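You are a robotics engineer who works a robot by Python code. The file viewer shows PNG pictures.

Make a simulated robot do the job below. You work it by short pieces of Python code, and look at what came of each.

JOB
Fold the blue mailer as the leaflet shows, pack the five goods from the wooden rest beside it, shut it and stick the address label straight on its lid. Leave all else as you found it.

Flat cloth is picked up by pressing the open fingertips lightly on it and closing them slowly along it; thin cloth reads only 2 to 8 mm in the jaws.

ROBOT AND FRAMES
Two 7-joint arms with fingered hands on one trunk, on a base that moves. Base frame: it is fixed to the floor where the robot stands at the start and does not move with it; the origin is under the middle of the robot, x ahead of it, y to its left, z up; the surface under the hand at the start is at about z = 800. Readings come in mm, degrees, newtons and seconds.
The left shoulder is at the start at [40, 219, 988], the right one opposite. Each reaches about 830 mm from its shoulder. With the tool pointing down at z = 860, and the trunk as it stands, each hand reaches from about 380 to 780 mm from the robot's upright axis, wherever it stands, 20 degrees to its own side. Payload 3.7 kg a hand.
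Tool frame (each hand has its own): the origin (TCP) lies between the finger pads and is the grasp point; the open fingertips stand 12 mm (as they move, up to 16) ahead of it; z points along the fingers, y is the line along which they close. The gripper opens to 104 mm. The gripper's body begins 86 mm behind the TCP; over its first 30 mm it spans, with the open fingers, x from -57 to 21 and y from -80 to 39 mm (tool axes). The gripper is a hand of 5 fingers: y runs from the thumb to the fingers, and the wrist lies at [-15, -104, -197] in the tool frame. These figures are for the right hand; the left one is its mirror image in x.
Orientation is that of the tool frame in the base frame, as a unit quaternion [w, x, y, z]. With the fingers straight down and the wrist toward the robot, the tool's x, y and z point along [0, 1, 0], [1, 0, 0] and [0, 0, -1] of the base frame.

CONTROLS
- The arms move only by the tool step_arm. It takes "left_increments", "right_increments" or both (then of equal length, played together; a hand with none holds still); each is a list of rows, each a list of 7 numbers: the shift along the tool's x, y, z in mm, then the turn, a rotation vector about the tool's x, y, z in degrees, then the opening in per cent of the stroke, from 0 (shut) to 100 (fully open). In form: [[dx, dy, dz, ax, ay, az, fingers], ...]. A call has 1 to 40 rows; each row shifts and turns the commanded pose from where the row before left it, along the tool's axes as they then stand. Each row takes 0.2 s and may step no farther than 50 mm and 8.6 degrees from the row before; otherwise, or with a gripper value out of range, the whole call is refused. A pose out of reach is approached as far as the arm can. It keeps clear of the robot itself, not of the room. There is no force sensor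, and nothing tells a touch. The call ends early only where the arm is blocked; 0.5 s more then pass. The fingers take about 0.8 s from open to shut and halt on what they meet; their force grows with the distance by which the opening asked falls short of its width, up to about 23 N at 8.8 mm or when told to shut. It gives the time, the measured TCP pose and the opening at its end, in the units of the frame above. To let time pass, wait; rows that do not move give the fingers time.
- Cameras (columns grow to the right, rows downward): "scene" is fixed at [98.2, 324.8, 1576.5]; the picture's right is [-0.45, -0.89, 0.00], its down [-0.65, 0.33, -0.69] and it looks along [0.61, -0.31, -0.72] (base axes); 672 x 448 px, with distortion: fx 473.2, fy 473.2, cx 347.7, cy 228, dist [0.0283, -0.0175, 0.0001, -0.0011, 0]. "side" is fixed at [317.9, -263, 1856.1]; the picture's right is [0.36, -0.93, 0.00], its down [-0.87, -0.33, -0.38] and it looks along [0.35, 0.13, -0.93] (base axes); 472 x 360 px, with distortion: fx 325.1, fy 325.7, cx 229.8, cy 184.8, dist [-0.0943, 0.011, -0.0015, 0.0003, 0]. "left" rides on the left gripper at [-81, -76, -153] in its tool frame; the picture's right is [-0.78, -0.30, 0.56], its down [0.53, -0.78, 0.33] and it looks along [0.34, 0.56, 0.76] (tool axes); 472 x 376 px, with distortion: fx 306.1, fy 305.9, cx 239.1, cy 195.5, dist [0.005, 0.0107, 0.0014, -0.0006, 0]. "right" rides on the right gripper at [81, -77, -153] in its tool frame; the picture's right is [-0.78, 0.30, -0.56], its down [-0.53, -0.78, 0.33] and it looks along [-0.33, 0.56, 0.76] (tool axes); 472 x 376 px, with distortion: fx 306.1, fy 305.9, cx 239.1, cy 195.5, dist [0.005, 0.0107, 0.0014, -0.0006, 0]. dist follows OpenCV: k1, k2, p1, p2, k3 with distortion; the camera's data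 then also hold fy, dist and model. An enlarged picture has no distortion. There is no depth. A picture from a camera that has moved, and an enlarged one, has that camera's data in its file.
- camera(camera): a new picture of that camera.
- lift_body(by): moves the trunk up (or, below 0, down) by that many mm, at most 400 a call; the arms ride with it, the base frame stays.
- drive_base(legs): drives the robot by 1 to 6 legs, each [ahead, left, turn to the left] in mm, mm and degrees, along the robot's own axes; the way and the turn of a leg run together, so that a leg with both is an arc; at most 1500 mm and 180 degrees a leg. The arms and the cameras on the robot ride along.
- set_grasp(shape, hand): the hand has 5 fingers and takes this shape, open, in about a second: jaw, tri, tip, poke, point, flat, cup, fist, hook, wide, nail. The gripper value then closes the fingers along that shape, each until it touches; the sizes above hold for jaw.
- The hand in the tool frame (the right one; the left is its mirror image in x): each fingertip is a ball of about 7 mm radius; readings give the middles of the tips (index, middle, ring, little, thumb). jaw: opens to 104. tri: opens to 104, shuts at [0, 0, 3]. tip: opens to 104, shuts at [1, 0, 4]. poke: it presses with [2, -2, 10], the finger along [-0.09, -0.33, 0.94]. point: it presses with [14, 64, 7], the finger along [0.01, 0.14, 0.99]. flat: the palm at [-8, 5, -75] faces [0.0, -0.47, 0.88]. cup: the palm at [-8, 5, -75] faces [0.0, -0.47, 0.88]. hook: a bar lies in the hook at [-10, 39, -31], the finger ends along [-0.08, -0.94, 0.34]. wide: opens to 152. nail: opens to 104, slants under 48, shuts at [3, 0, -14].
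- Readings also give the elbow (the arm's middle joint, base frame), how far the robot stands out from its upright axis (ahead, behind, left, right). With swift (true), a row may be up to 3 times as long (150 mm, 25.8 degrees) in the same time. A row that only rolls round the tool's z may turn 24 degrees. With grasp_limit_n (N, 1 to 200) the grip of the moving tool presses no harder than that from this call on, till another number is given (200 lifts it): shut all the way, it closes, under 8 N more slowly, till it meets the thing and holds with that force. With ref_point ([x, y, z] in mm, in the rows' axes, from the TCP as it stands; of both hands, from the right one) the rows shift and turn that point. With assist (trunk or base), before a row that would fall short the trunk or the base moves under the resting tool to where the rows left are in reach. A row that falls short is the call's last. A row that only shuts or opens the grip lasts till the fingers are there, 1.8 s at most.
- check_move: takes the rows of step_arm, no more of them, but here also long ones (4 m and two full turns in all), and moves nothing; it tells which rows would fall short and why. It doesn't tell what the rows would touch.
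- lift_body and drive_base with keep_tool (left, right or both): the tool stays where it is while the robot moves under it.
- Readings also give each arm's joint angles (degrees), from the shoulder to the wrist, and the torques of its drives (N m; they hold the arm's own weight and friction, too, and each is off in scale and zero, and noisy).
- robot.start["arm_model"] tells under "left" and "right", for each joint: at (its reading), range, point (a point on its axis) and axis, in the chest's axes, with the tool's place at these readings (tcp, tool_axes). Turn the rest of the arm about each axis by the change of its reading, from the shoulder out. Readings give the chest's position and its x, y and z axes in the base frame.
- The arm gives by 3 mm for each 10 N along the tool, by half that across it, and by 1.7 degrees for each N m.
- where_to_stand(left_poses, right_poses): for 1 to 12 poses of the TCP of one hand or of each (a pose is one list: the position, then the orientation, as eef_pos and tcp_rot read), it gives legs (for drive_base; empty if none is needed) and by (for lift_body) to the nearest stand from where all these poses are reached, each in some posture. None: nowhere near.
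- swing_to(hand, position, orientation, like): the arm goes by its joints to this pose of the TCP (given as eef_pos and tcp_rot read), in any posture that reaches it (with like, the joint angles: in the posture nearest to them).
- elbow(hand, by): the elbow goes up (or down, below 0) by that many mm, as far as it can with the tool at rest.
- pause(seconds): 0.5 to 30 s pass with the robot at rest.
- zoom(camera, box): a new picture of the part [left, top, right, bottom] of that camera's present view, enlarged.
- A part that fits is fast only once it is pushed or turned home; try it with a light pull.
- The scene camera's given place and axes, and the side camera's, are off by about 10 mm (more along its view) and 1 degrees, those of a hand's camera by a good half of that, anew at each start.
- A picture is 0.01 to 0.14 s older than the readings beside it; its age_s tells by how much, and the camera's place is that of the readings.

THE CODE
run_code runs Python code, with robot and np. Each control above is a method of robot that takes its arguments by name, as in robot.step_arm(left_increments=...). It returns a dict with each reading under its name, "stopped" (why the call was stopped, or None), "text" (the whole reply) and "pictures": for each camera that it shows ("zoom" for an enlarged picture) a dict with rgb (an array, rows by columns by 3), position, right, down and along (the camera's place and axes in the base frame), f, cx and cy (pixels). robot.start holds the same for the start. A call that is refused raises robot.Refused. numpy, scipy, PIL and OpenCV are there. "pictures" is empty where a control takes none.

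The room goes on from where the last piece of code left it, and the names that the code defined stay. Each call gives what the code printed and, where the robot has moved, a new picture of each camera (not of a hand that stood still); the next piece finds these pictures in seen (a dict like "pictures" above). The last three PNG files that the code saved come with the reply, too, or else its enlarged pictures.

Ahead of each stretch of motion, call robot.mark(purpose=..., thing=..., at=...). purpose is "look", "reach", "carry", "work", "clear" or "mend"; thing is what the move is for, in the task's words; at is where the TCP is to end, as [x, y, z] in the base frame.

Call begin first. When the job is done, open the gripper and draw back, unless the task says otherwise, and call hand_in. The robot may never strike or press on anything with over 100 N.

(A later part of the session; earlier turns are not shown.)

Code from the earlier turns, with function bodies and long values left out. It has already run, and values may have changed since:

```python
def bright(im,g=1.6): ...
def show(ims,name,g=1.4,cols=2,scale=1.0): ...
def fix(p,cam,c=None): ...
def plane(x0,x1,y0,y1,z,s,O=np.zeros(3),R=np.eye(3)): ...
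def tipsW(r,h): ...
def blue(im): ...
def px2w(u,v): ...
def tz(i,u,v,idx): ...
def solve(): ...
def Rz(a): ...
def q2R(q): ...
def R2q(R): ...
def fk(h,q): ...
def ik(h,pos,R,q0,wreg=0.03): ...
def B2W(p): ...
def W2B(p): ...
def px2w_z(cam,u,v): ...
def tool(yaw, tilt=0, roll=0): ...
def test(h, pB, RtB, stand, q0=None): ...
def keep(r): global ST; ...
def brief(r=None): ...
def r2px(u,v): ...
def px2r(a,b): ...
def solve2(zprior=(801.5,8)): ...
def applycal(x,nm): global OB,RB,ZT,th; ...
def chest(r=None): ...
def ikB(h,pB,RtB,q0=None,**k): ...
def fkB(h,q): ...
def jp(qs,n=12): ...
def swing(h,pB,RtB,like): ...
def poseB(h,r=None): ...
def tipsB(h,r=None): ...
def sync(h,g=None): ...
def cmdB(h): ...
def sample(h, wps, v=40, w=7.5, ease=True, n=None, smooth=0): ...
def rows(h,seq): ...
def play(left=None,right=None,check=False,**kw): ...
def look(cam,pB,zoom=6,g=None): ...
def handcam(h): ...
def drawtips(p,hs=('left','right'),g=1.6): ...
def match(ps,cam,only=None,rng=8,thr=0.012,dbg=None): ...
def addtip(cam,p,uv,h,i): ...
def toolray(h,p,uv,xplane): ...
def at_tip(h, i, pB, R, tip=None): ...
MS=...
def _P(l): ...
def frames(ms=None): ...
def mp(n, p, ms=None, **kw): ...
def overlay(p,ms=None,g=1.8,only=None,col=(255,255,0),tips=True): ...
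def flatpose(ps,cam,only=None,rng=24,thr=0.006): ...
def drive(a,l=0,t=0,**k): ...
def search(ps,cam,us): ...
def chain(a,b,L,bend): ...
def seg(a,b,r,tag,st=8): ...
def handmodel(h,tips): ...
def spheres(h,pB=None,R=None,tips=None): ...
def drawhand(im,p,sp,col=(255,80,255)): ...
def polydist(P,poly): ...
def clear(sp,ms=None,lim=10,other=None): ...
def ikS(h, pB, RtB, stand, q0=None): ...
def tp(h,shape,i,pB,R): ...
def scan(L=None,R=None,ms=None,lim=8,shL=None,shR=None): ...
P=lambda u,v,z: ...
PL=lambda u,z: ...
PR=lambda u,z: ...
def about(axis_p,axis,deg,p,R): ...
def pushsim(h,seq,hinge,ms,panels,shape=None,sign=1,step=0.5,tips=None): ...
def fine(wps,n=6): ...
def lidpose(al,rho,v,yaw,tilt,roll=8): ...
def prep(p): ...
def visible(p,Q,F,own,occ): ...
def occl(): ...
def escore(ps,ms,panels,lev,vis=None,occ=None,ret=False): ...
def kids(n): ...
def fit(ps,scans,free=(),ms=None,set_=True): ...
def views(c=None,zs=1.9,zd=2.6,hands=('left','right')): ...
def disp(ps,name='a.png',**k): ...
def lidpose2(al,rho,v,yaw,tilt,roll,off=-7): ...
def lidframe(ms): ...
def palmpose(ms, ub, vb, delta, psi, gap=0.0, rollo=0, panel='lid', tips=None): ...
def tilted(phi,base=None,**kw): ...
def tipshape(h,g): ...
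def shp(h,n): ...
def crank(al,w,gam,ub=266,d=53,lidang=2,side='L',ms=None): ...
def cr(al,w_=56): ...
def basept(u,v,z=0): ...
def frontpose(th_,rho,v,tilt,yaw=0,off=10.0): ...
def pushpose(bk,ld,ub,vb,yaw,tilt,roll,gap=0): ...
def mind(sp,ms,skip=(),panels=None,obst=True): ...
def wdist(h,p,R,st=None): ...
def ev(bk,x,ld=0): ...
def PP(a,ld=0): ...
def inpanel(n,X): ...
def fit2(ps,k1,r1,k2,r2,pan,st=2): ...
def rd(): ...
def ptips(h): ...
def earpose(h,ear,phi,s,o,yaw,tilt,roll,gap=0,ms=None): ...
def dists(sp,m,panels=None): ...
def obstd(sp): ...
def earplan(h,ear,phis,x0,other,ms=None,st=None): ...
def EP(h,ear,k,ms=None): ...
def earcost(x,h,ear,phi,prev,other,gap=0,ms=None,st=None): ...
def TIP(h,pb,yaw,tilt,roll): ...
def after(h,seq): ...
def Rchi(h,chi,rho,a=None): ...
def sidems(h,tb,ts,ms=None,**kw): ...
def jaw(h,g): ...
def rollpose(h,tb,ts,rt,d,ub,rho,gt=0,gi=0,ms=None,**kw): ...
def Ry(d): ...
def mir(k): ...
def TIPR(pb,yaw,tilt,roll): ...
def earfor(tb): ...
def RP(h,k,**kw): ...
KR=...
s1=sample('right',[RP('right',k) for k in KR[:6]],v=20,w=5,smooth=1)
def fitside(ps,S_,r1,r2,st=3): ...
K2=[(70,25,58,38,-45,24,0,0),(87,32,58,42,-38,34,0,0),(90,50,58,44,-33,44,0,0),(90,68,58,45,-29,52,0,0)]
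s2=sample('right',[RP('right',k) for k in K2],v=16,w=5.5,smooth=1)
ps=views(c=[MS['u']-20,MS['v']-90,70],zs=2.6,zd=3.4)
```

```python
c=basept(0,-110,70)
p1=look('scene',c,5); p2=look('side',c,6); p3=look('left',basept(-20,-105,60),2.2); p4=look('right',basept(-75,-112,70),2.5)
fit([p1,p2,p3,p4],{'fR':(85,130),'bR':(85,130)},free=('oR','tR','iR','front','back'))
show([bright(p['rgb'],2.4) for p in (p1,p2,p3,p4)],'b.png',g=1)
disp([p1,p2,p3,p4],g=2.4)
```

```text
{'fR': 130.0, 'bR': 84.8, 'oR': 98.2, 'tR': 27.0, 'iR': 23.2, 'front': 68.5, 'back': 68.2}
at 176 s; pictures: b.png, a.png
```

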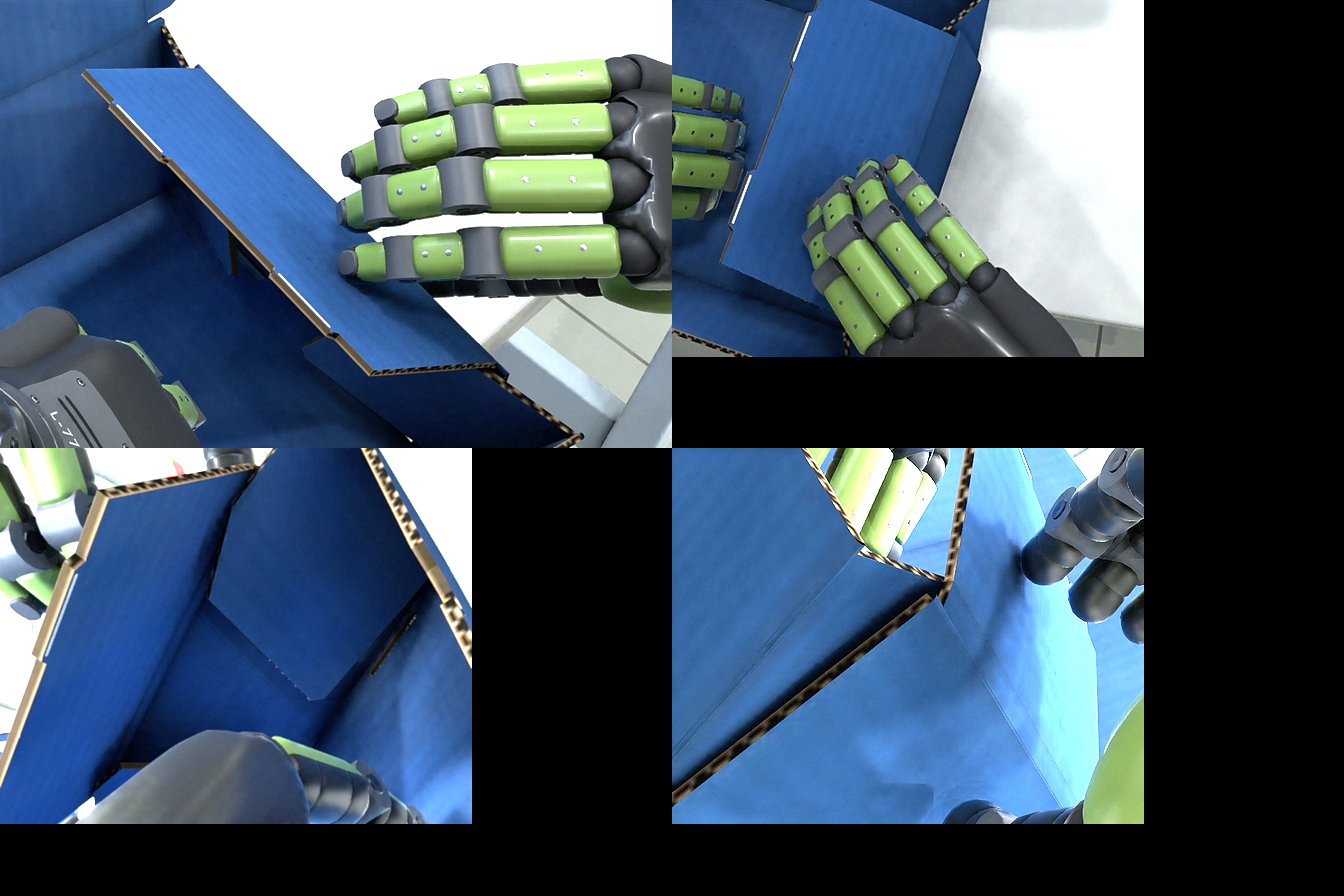

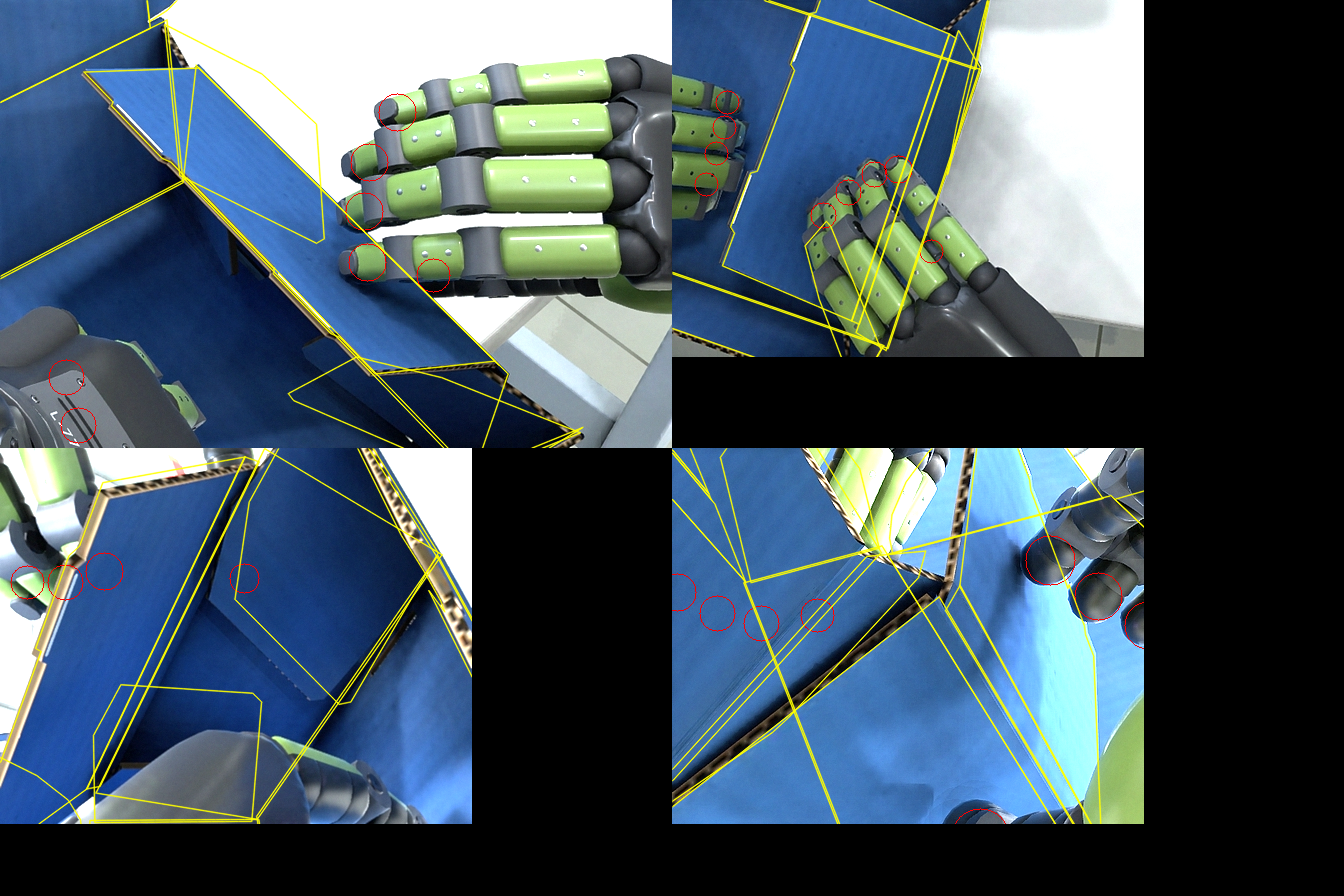

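```python
MS.update(fR=118,bR=118,v=3.6)
s3=sample('right',[RP('right',(90,76,58,39,-28,55,1,0)),RP('right',(90,86,58,39,-27,58,1,0))],v=6,w=3,smooth=1); print(len(s3))
play(right=s3); brief(); print(np.array(ST['right_fingertips']).round(1).tolist())
MS.update(oR=90,tR=42,iR=42,fR=95,bR=95)
def v4(z=3.2,c=(-5,-95,65)):
    c=basept(*c); return [look('scene',c,z),look('side',c,z*1.25),look('left',basept(-20,-105,60),1.7),fix(robot.camera(camera='right')['pictures']['right'],'right')]
ps=v4(); fitside(ps,'R',(84,99),(66,96)); fit(ps,{'front':(62,90),'back':(62,90,['back','lid','wR'])},free=('oR','tR','iR','lid')); 
show([bright(p['rgb'],2.4) for p in ps],'b.png',g=1); disp(ps,g=2.2)
```

```text
5
right at [-170.6 -101.7   80.7] err [-3.  -2.1  1.9] ang [ 0.8 -0.5  0.1] gap 51.7
left B [-140.7   48.7   12.7] gap 71.3 jaw q [48.0, 35.0, -64.0, 98.0, 77.0, -56.0, -55.0] tq [6.74, 3.09, -0.13, -1.06, -0.3, -0.64, 0.01]
right B [-170.6 -101.7   80.7] gap 51.7 jaw q [28.0, 63.0, -63.0, 118.0, 24.0, 6.0, 4.0] tq [6.9, 4.88, 1.96, 3.12, -0.1, -0.71, 0.01]
t 177.3 base [-34.1, -153.8, 11.5] chest [-32.1, -151.7, 1173.4]
[[5.2, 36.2, 4.4], [-11.4, 32.3, 4.6], [-27.5, 33.4, 0.0], [-43.0, 34.8, -12.2], [-0.8, -32.4, 2.4]]
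{'front': 67.8, 'back': 70.0, 'oR': 98.2, 'tR': 32.0, 'iR': 33.0, 'lid': -2.2}
at 177 s; pictures: scene, right, side, b.png, a.png
```

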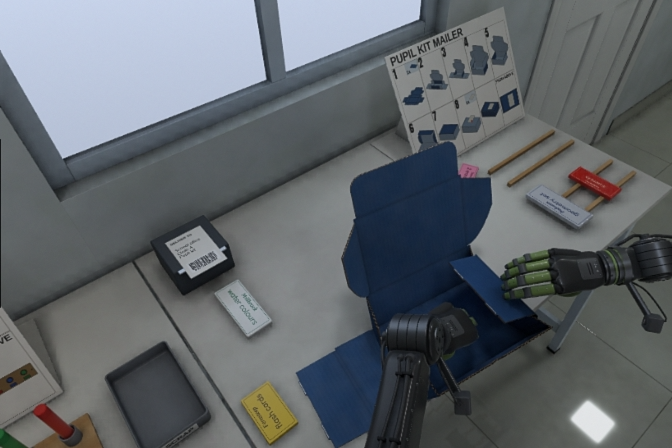

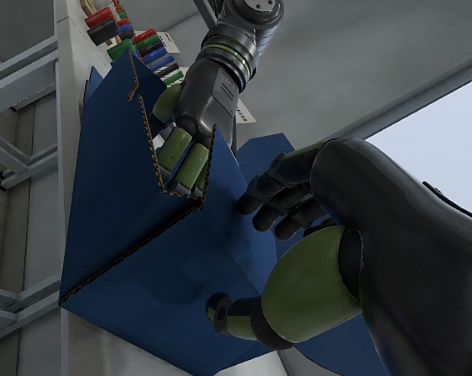

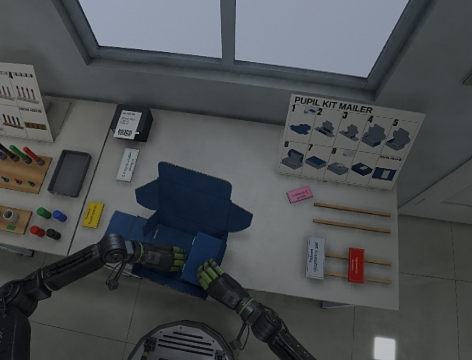

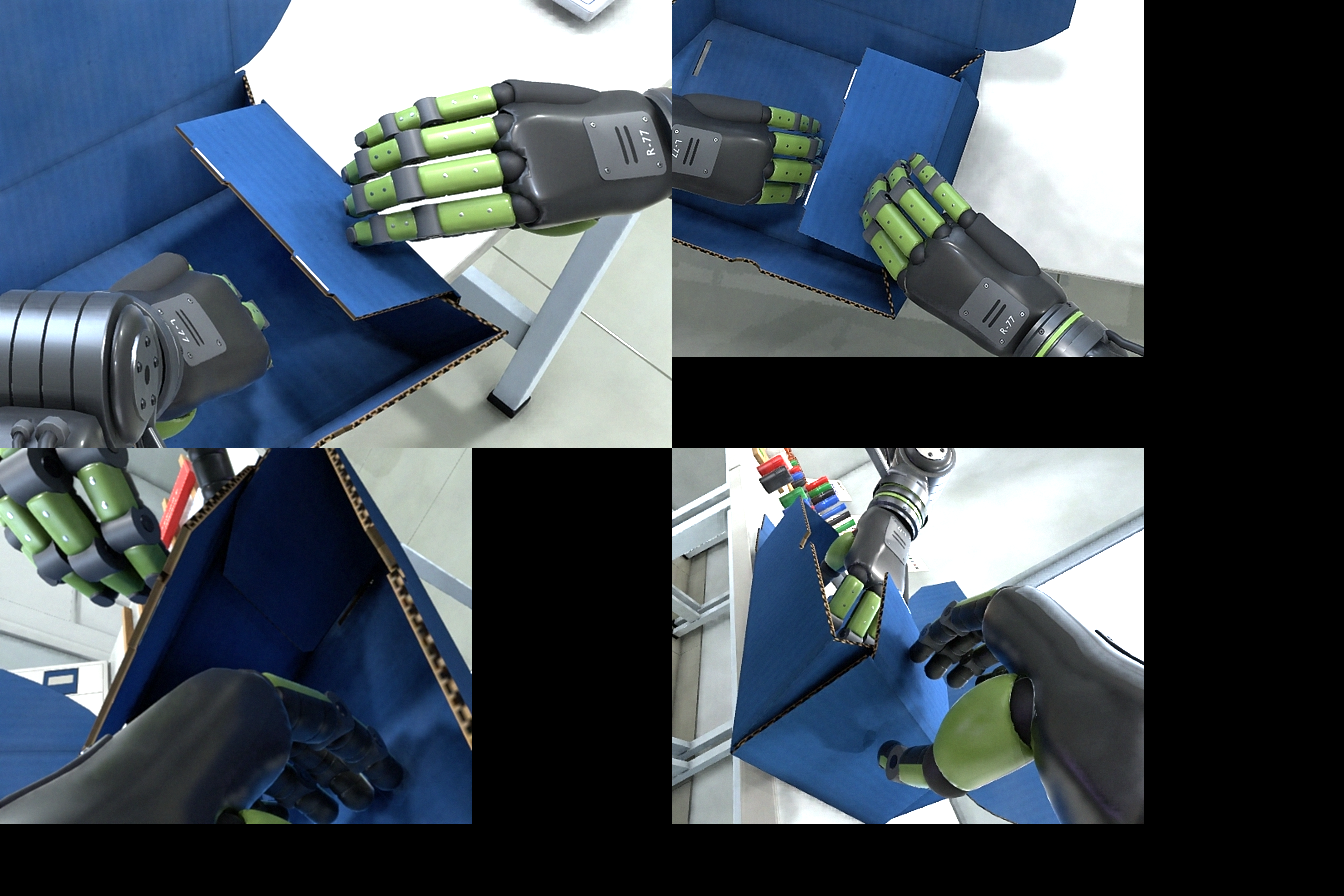

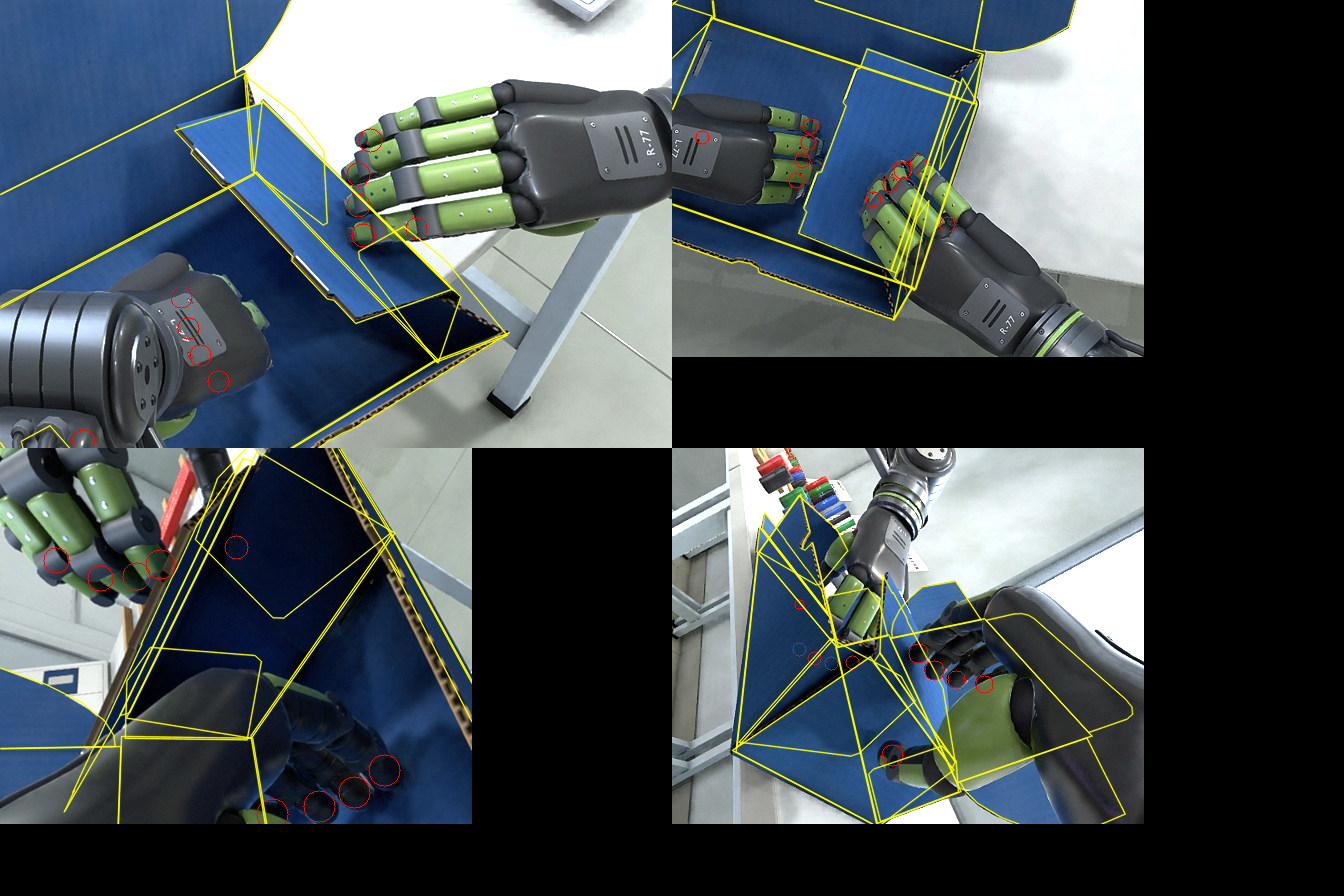

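```python
T=tipsB('right'); print('index in iR',inpanel('iR',T[0]),'thumb in oR',inpanel('oR',T[4]),'index in base',inpanel('base',T[0]),inpanel('base',T[4]))
MS.update(fR=116,bR=116)
fit(ps,{'fR':(100,128)},free=('v',)); MS['bR']=MS['fR']
for e,pt in (('fR',(-151.6,-169.2,0)),('bR',(151.1,-169.2,0))): X=mp(e,pt); print(e,'A in base',inpanel('base',X),'in iR',inpanel('iR',X))
print(cmdB('right')[0],cmdB('right')[2]); pc,Rc,gc=cmdB('right'); print('cmd index',inpanel('base',pc+Rc@jaw('right',gc)[0]),inpanel('base',pc+Rc@jaw('right',gc)[4]))
for k in [(90,84,58,31,-29,58,0,0),(90,90,58,33,-29,58,0,0)]:
    p,R,g=RP('right',k); print(p,g,inpanel('base',p+R@jaw('right',g)[0]),inpanel('base',p+R@jaw('right',g)[4]))
```

```text
index in iR [ -33.2 -239.7   -8.5] thumb in oR [ -28.9 -180.2  -21.8] index in base [-33.2 -79.3  98.5] [ -28.9 -135.5   59. ]
{'fR': 130.2, 'v': 3.1}
fR A in base [-72.4 -87.9  80.4] in iR [ -72.4 -226.2    6.4]
bR A in base [ 69.  -87.9  79.6] in iR [  69.  -226.     7.2]
[-167.5  -99.6   78.8] 47.44470487128013
cmd index [-31.5 -79.7  93.1] [ -27.1 -132.2   57.2]
[-170.2 -103.8   78.8] 40.40630730675096 [-33.5 -88.5  93.6] [ -29.  -131.7   57.2]
[-169.9 -101.9   77.4] 40.84753938041139 [-33.5 -85.3  90.2] [ -29.  -131.7   57.2]
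at 177 s; pictures: none, as the robot has not moved
```

```python
p3=look('left',basept(-35,-100,55),2.0); p1=look('scene',basept(-60,-105,55),6); p2=look('side',basept(70,-105,70),6); p4=look('right',basept(-80,-112,65),2.5)
MS.update(fR=118,bR=118)
show([overlay(p,g=3.0,only=['fR','bR','oR','iR','front','tR'],tips=False) for p in (p3,p1,p2,p4)],'a.png',g=1)
show([bright(p['rgb'],3.0) for p in (p3,p1,p2,p4)],'b.png',g=1)
```

```text
at 177 s; pictures: a.png, b.png
```

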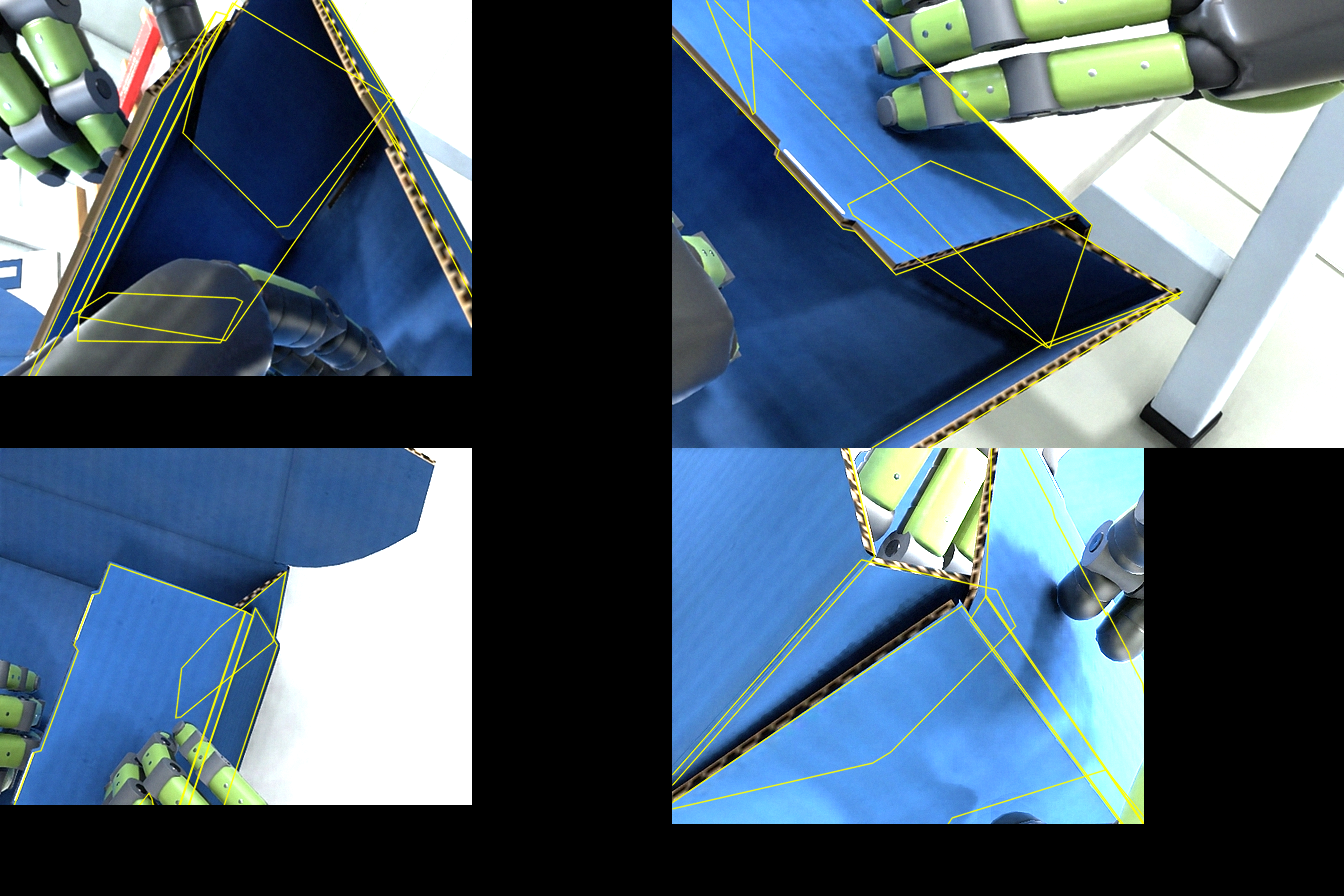

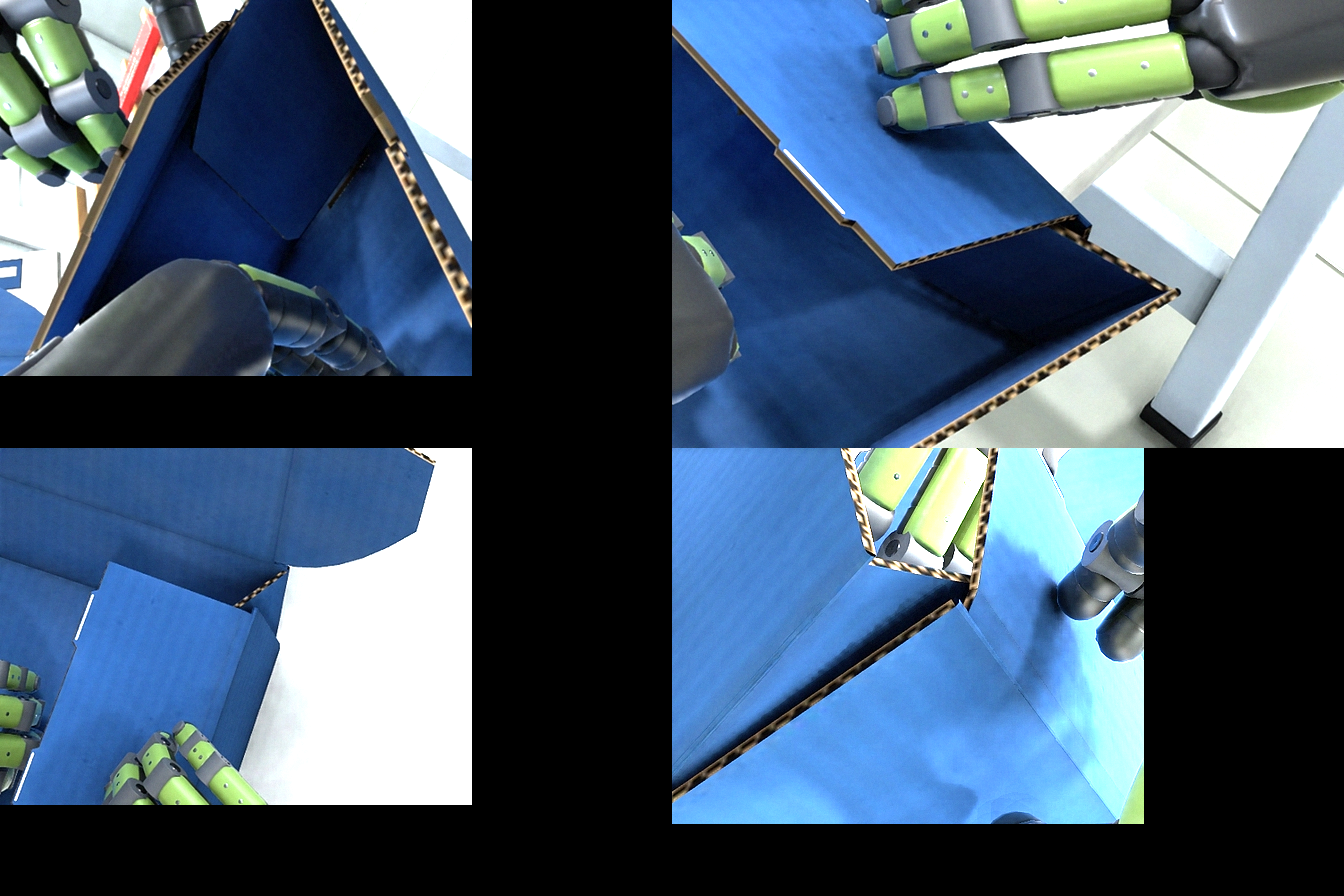

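```python
MS.update(fR=122,bR=122,v=3.6)
s3=sample('right',[RP('right',(90,78,58,32,-29,57,0,0)),RP('right',(90,88,58,33,-29,59,0,0))],n=5)
for s in s3: print(s[0],s[2],inpanel('base',s[0]+s[1]@jaw('right',s[2])[0]))
play(right=s3); brief(); print(np.array(ST['right_fingertips']).round(1).tolist())
MS.update(oR=91,tR=39,iR=39,fR=100,bR=100)
ps=v4(); fitside(ps,'R',(84,99),(62,96)); fit(ps,{'front':(62,90),'back':(62,90,['back','lid','wR'])},free=('oR','tR','iR','lid')); 
show([bright(p['rgb'],2.4) for p in ps],'b.png',g=1); disp(ps,g=2.2)
```

```text
[-168.1 -100.5   79.2] 46.31545367170431 [-31.9 -82.1  94. ]
[-169.3 -102.4   79.9] 44.05695127255268 [-32.7 -86.   95.8]
[-170.2 -103.6   80.1] 42.13785499707672 [-33.4 -88.7  96.5]
[-170.  -102.3   78.6] 41.556556503054985 [-33.5 -86.6  93.1]
[-169.9 -101.7   77.9] 41.265907256044116 [-33.5 -85.7  91.4]
right at [-170.7 -104.5   80.7] err [-0.8 -2.8  2.8] ang [ 0.4 -0.3 -0. ] gap 44.4
left B [-140.7   48.6   12.7] gap 71.3 jaw q [48.0, 35.0, -64.0, 98.0, 77.0, -56.0, -55.0] tq [6.9, 2.89, -0.21, -0.78, -0.27, -0.63, 0.06]
right B [-170.7 -104.5   80.7] gap 44.4 jaw q [27.0, 63.0, -63.0, 116.0, 23.0, 10.0, 6.0] tq [6.34, 4.32, 2.5, 3.31, -0.14, -0.46, 0.03]
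t 178.8 base [-34.1, -153.8, 11.5] chest [-32.0, -151.9, 1173.4]
[[4.5, 30.6, 4.8], [-10.6, 29.4, 4.4], [-27.7, 29.6, 0.5], [-43.2, 32.1, -11.8], [-0.4, -29.7, 3.1]]
{'front': 68.2, 'back': 70.0, 'oR': 98.8, 'tR': 31.2, 'iR': 31.0, 'lid': -2.0}
at 179 s; pictures: scene, right, side, b.png, a.png
```

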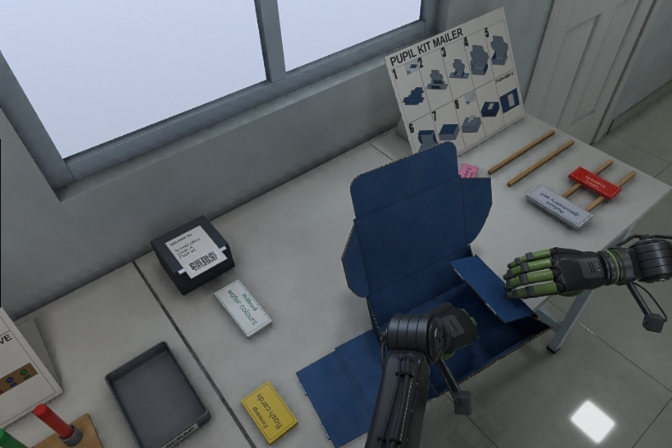

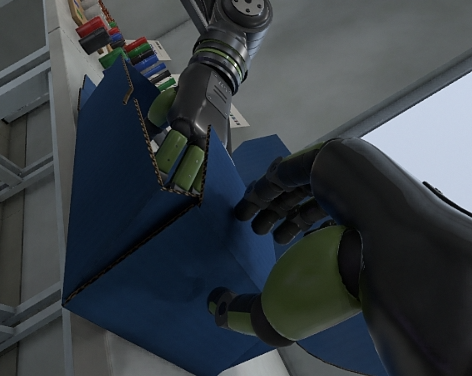

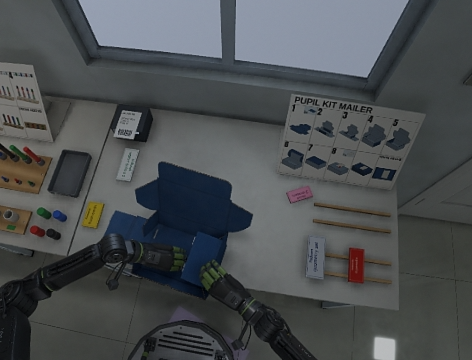

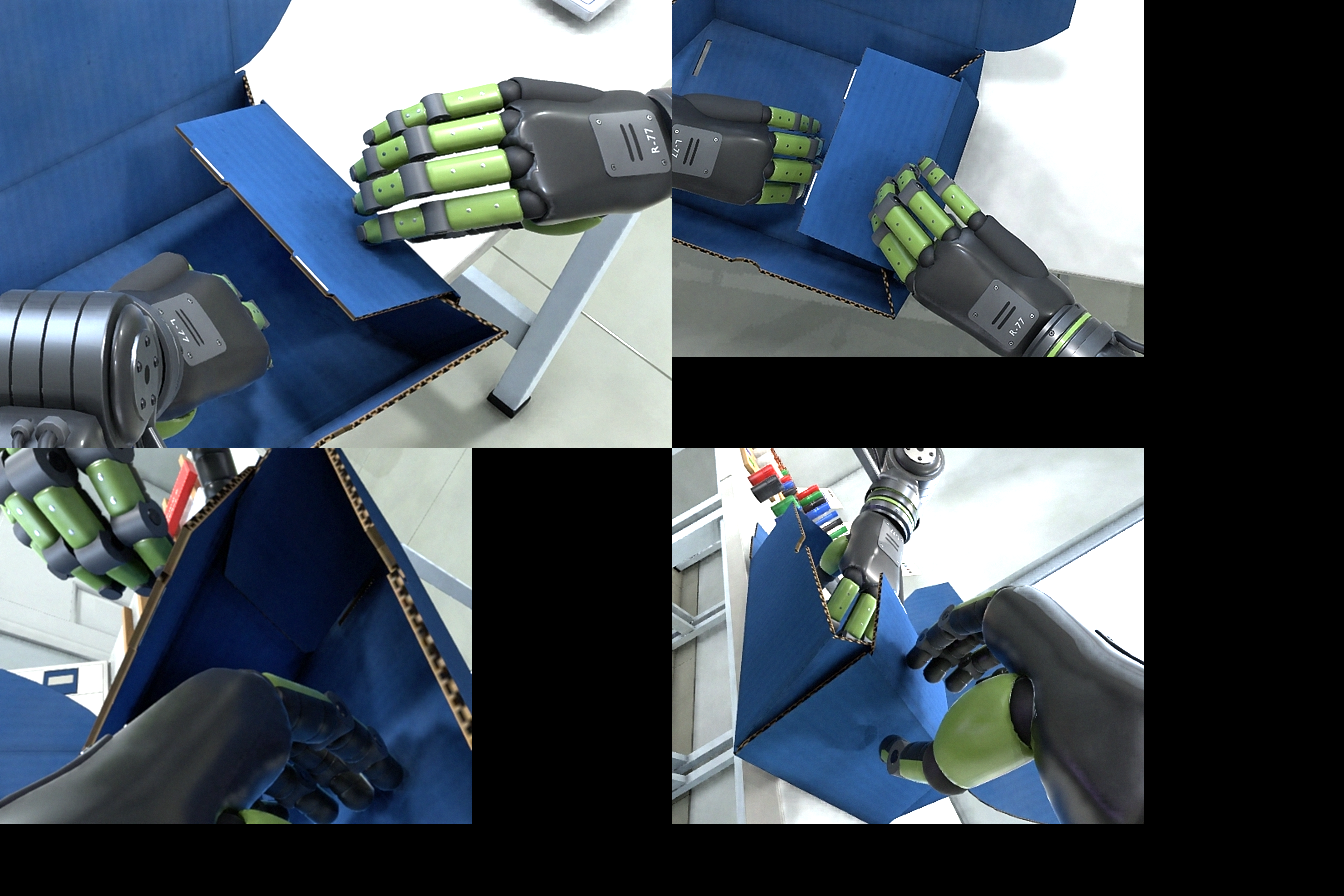

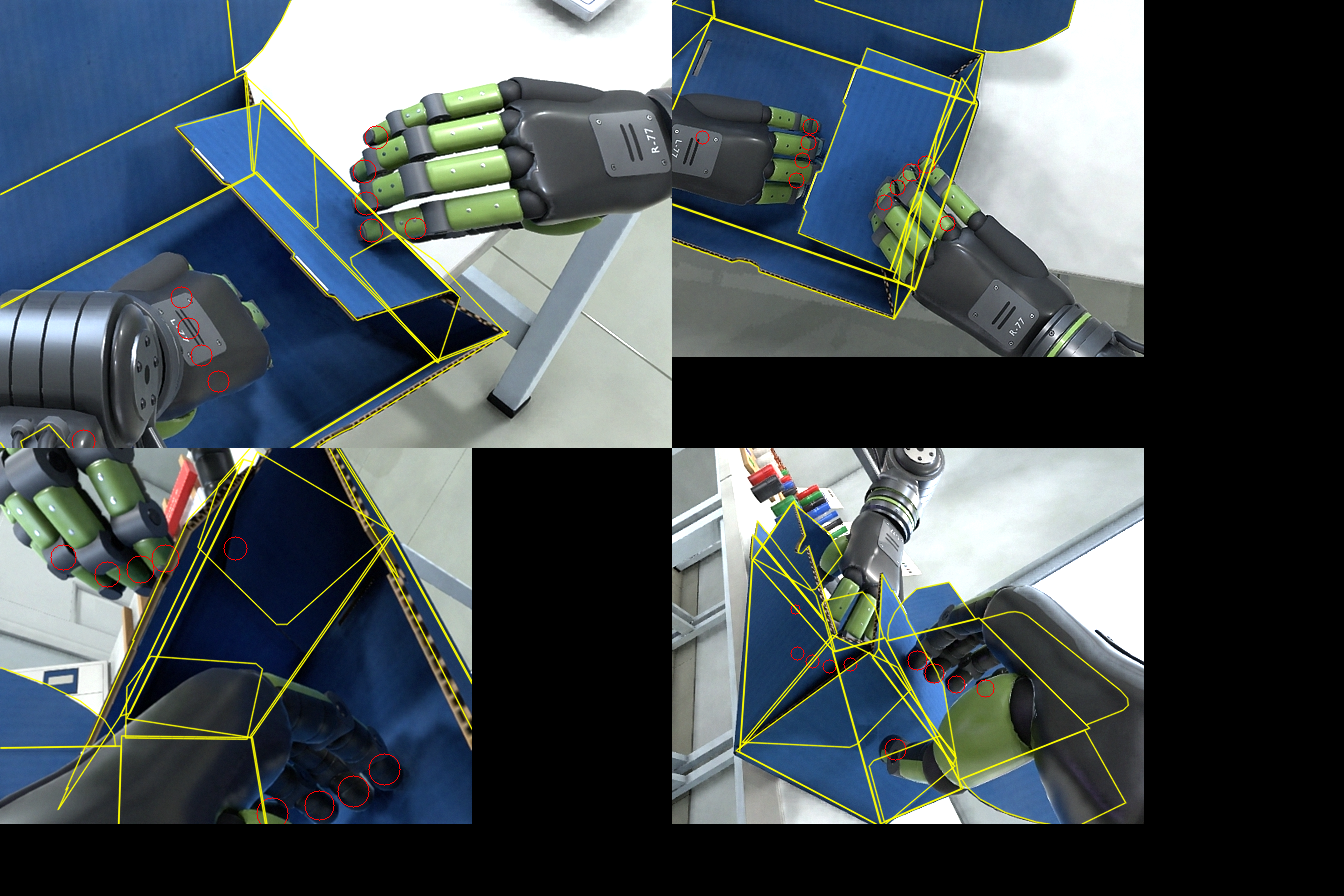

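```python
K4=[(90,62,58,26,-29,55,0,0),(88,44,58,44,-29,52,0,0),(88,38,58,62,-29,51,0,0)]
s4=sample('right',[RP('right',k) for k in K4],v=12,w=4,smooth=1); print(len(s4))
for s in s4: print(s[0],round(s[2]),inpanel('base',s[0]+s[1]@jaw('right',s[2])[0]),inpanel('base',s[0]+s[1]@jaw('right',s[2])[4]))
robot.mark(purpose='mend',thing='right side wall of the mailer',at=B2W(s4[-1][0]).tolist())
play(right=s4); brief(); print(np.array(ST['right_fingertips']).round(1).tolist())
MS.update(oR=90,tR=20,iR=20,fR=95,bR=95)
ps=v4(); fitside(ps,'R',(84,102),(20,56)); fit(ps,{'front':(62,90),'back':(62,90,['back','lid','wR'])},free=('oR','tR','iR','lid')); 
T=tipsB('right'); print('index in iR',inpanel('iR',T[0]),'thumb in oR',inpanel('oR',T[4]))
disp(ps,g=2.2)
```

```text
9
[-170.1 -102.7   78.4] 41 [-33.5 -87.2  92.7] [ -29.  -131.9   57.2]
[-170.3 -104.    79.2] 41 [-33.4 -89.6  94.8] [ -29.1 -131.8   56.9]
[-170.6 -105.6   80. ] 40 [-33.3 -92.3  96.9] [ -29.1 -131.8   56.9]
[-170.8 -107.1   80.9] 40 [-33.3 -95.1  99. ] [ -29.1 -131.8   56.9]
[-171.1 -108.6   81.9] 39 [-33.2 -97.9 101.2] [ -29.  -131.7   57.2]
[-171.3 -109.8   84.1] 41 [-33.2 -99.9 105.3] [ -29.  -131.7   58. ]
[-171.4 -110.2   88.5] 50 [-33.  -99.4 115.1] [ -29.  -132.8   57.5]
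[-171.2 -109.5   94.2] 64 [-32.9 -97.1 127.9] [ -29.  -133.4   56.6]
[-170.9 -108.    99.7] 74 [-32.8 -93.6 138.7] [ -29.  -133.7   56.9]
right at [-172.  -106.6   99.3] err [-1.   1.3 -0.4] ang [ 0.2 -0.2  0.1] gap 77.3
left B [-140.6   48.7   12.7] gap 71.3 jaw q [48.0, 35.0, -64.0, 98.0, 77.0, -56.0, -55.0] tq [7.1, 3.37, -0.11, -0.97, -0.31, -0.66, 0.04]
right B [-172.  -106.6   99.3] gap 77.3 jaw q [7.0, 52.0, -48.0, 107.0, 32.0, 37.0, -6.0] tq [7.22, 3.77, 4.04, 6.19, 0.0, 0.45, 0.04]
t 181.8 base [-34.1, -153.8, 11.5] chest [-31.7, -151.6, 1173.4]
[[5.8, 46.2, 4.4], [-11.1, 46.1, 4.4], [-27.6, 45.8, -0.2], [-42.2, 47.3, -14.3], [0.2, -47.0, 3.3]]
{'front': 70.0, 'back': 69.0, 'oR': 89.0, 'tR': 18.8, 'iR': 16.8, 'lid': -1.5}
index in iR [ -33.5 -270.5   -7.3] thumb in oR [ -29.6 -178.7   -9. ]
at 182 s; pictures: scene, right, side, a.png
```

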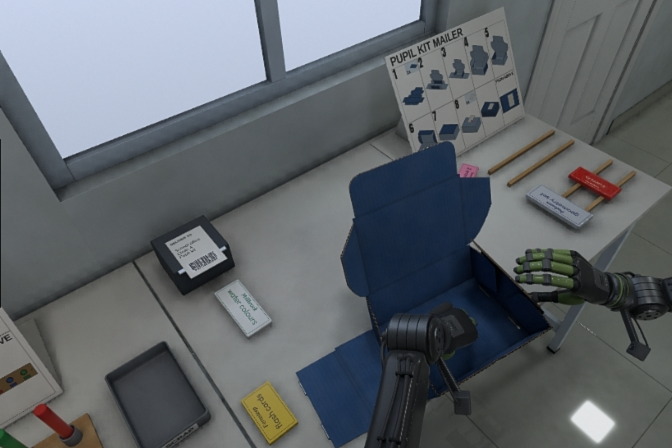

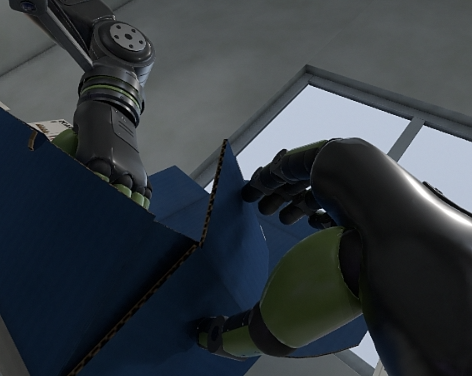

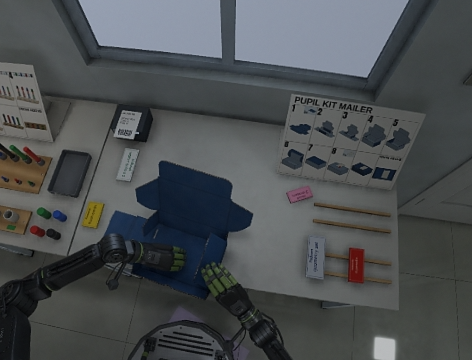

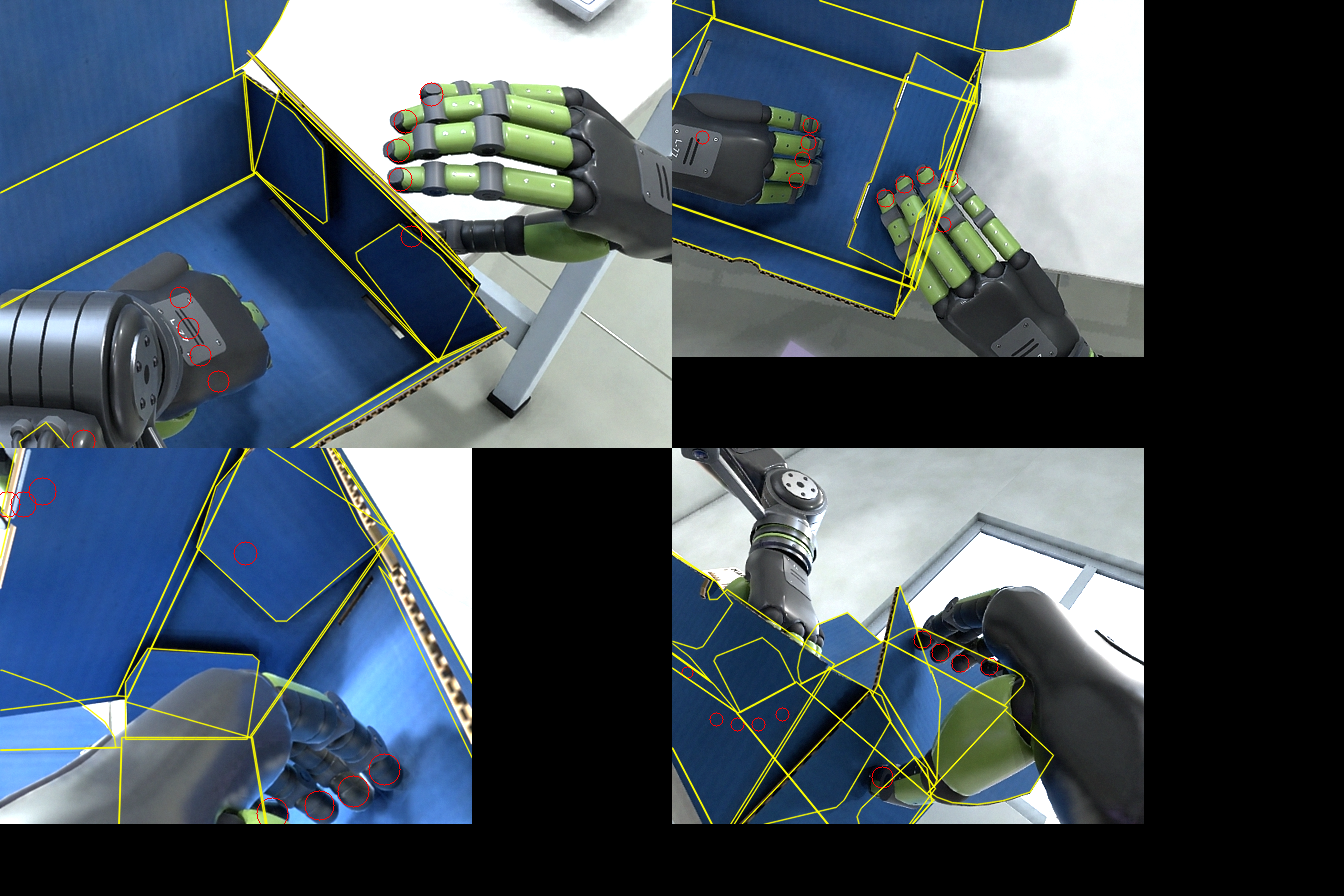

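```python
K5=[(88,55,58,58,-29,54,0,0),(88,72,58,53,-28,57,0,0),(88,87,58,49,-27,60,0,0)]
s5=sample('right',[RP('right',k) for k in K5],v=9,w=3.5,smooth=1); print(len(s5))
robot.mark(purpose='work',thing='right inner side panel of the mailer',at=B2W(s5[-1][0]).tolist())
play(right=s5); brief(); print(np.array(ST['right_fingertips']).round(1).tolist())
MS.update(oR=90,tR=38,iR=38,fR=100,bR=100)
ps=v4(); fitside(ps,'R',(84,102),(56,96)); fit(ps,{'front':(62,90),'back':(62,90,['back','lid','wR'])},free=('oR','tR','iR','lid')); 
T=tipsB('right'); print('index in iR',inpanel('iR',T[0]),'thumb in oR',inpanel('oR',T[4]))
show([bright(p['rgb'],2.4) for p in ps],'b.png',g=1); disp(ps,g=2.2)
```

```text
11
right at [-169.2  -98.    82.1] err [-2.3 -1.5  2.6] ang [ 0.7 -0.3 -0.1] gap 57.6
left B [-140.5   48.7   12.7] gap 71.3 jaw q [48.0, 35.0, -64.0, 98.0, 77.0, -56.0, -55.0] tq [6.22, 3.39, -0.44, -0.9, -0.19, -0.62, 0.06]
right B [-169.2  -98.    82.1] gap 57.6 jaw q [36.0, 63.0, -70.0, 118.0, 24.0, 3.0, 7.0] tq [7.98, 4.2, 2.08, 3.22, -0.12, -0.39, 0.05]
t 184.5 base [-34.1, -153.8, 11.5] chest [-31.8, -151.7, 1173.4]
[[4.5, 38.7, 4.5], [-10.7, 35.3, 4.4], [-27.0, 36.0, 0.0], [-41.3, 37.9, -11.6], [0.0, -34.9, 2.7]]
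{'front': 72.5, 'back': 72.5, 'oR': 97.0, 'tR': 34.5, 'iR': 32.5, 'lid': -2.8}
index in iR [ -31.9 -247.8   -7.9] thumb in oR [ -28.8 -181.4  -19.5]
at 185 s; pictures: scene, right, side, b.png, a.png
```

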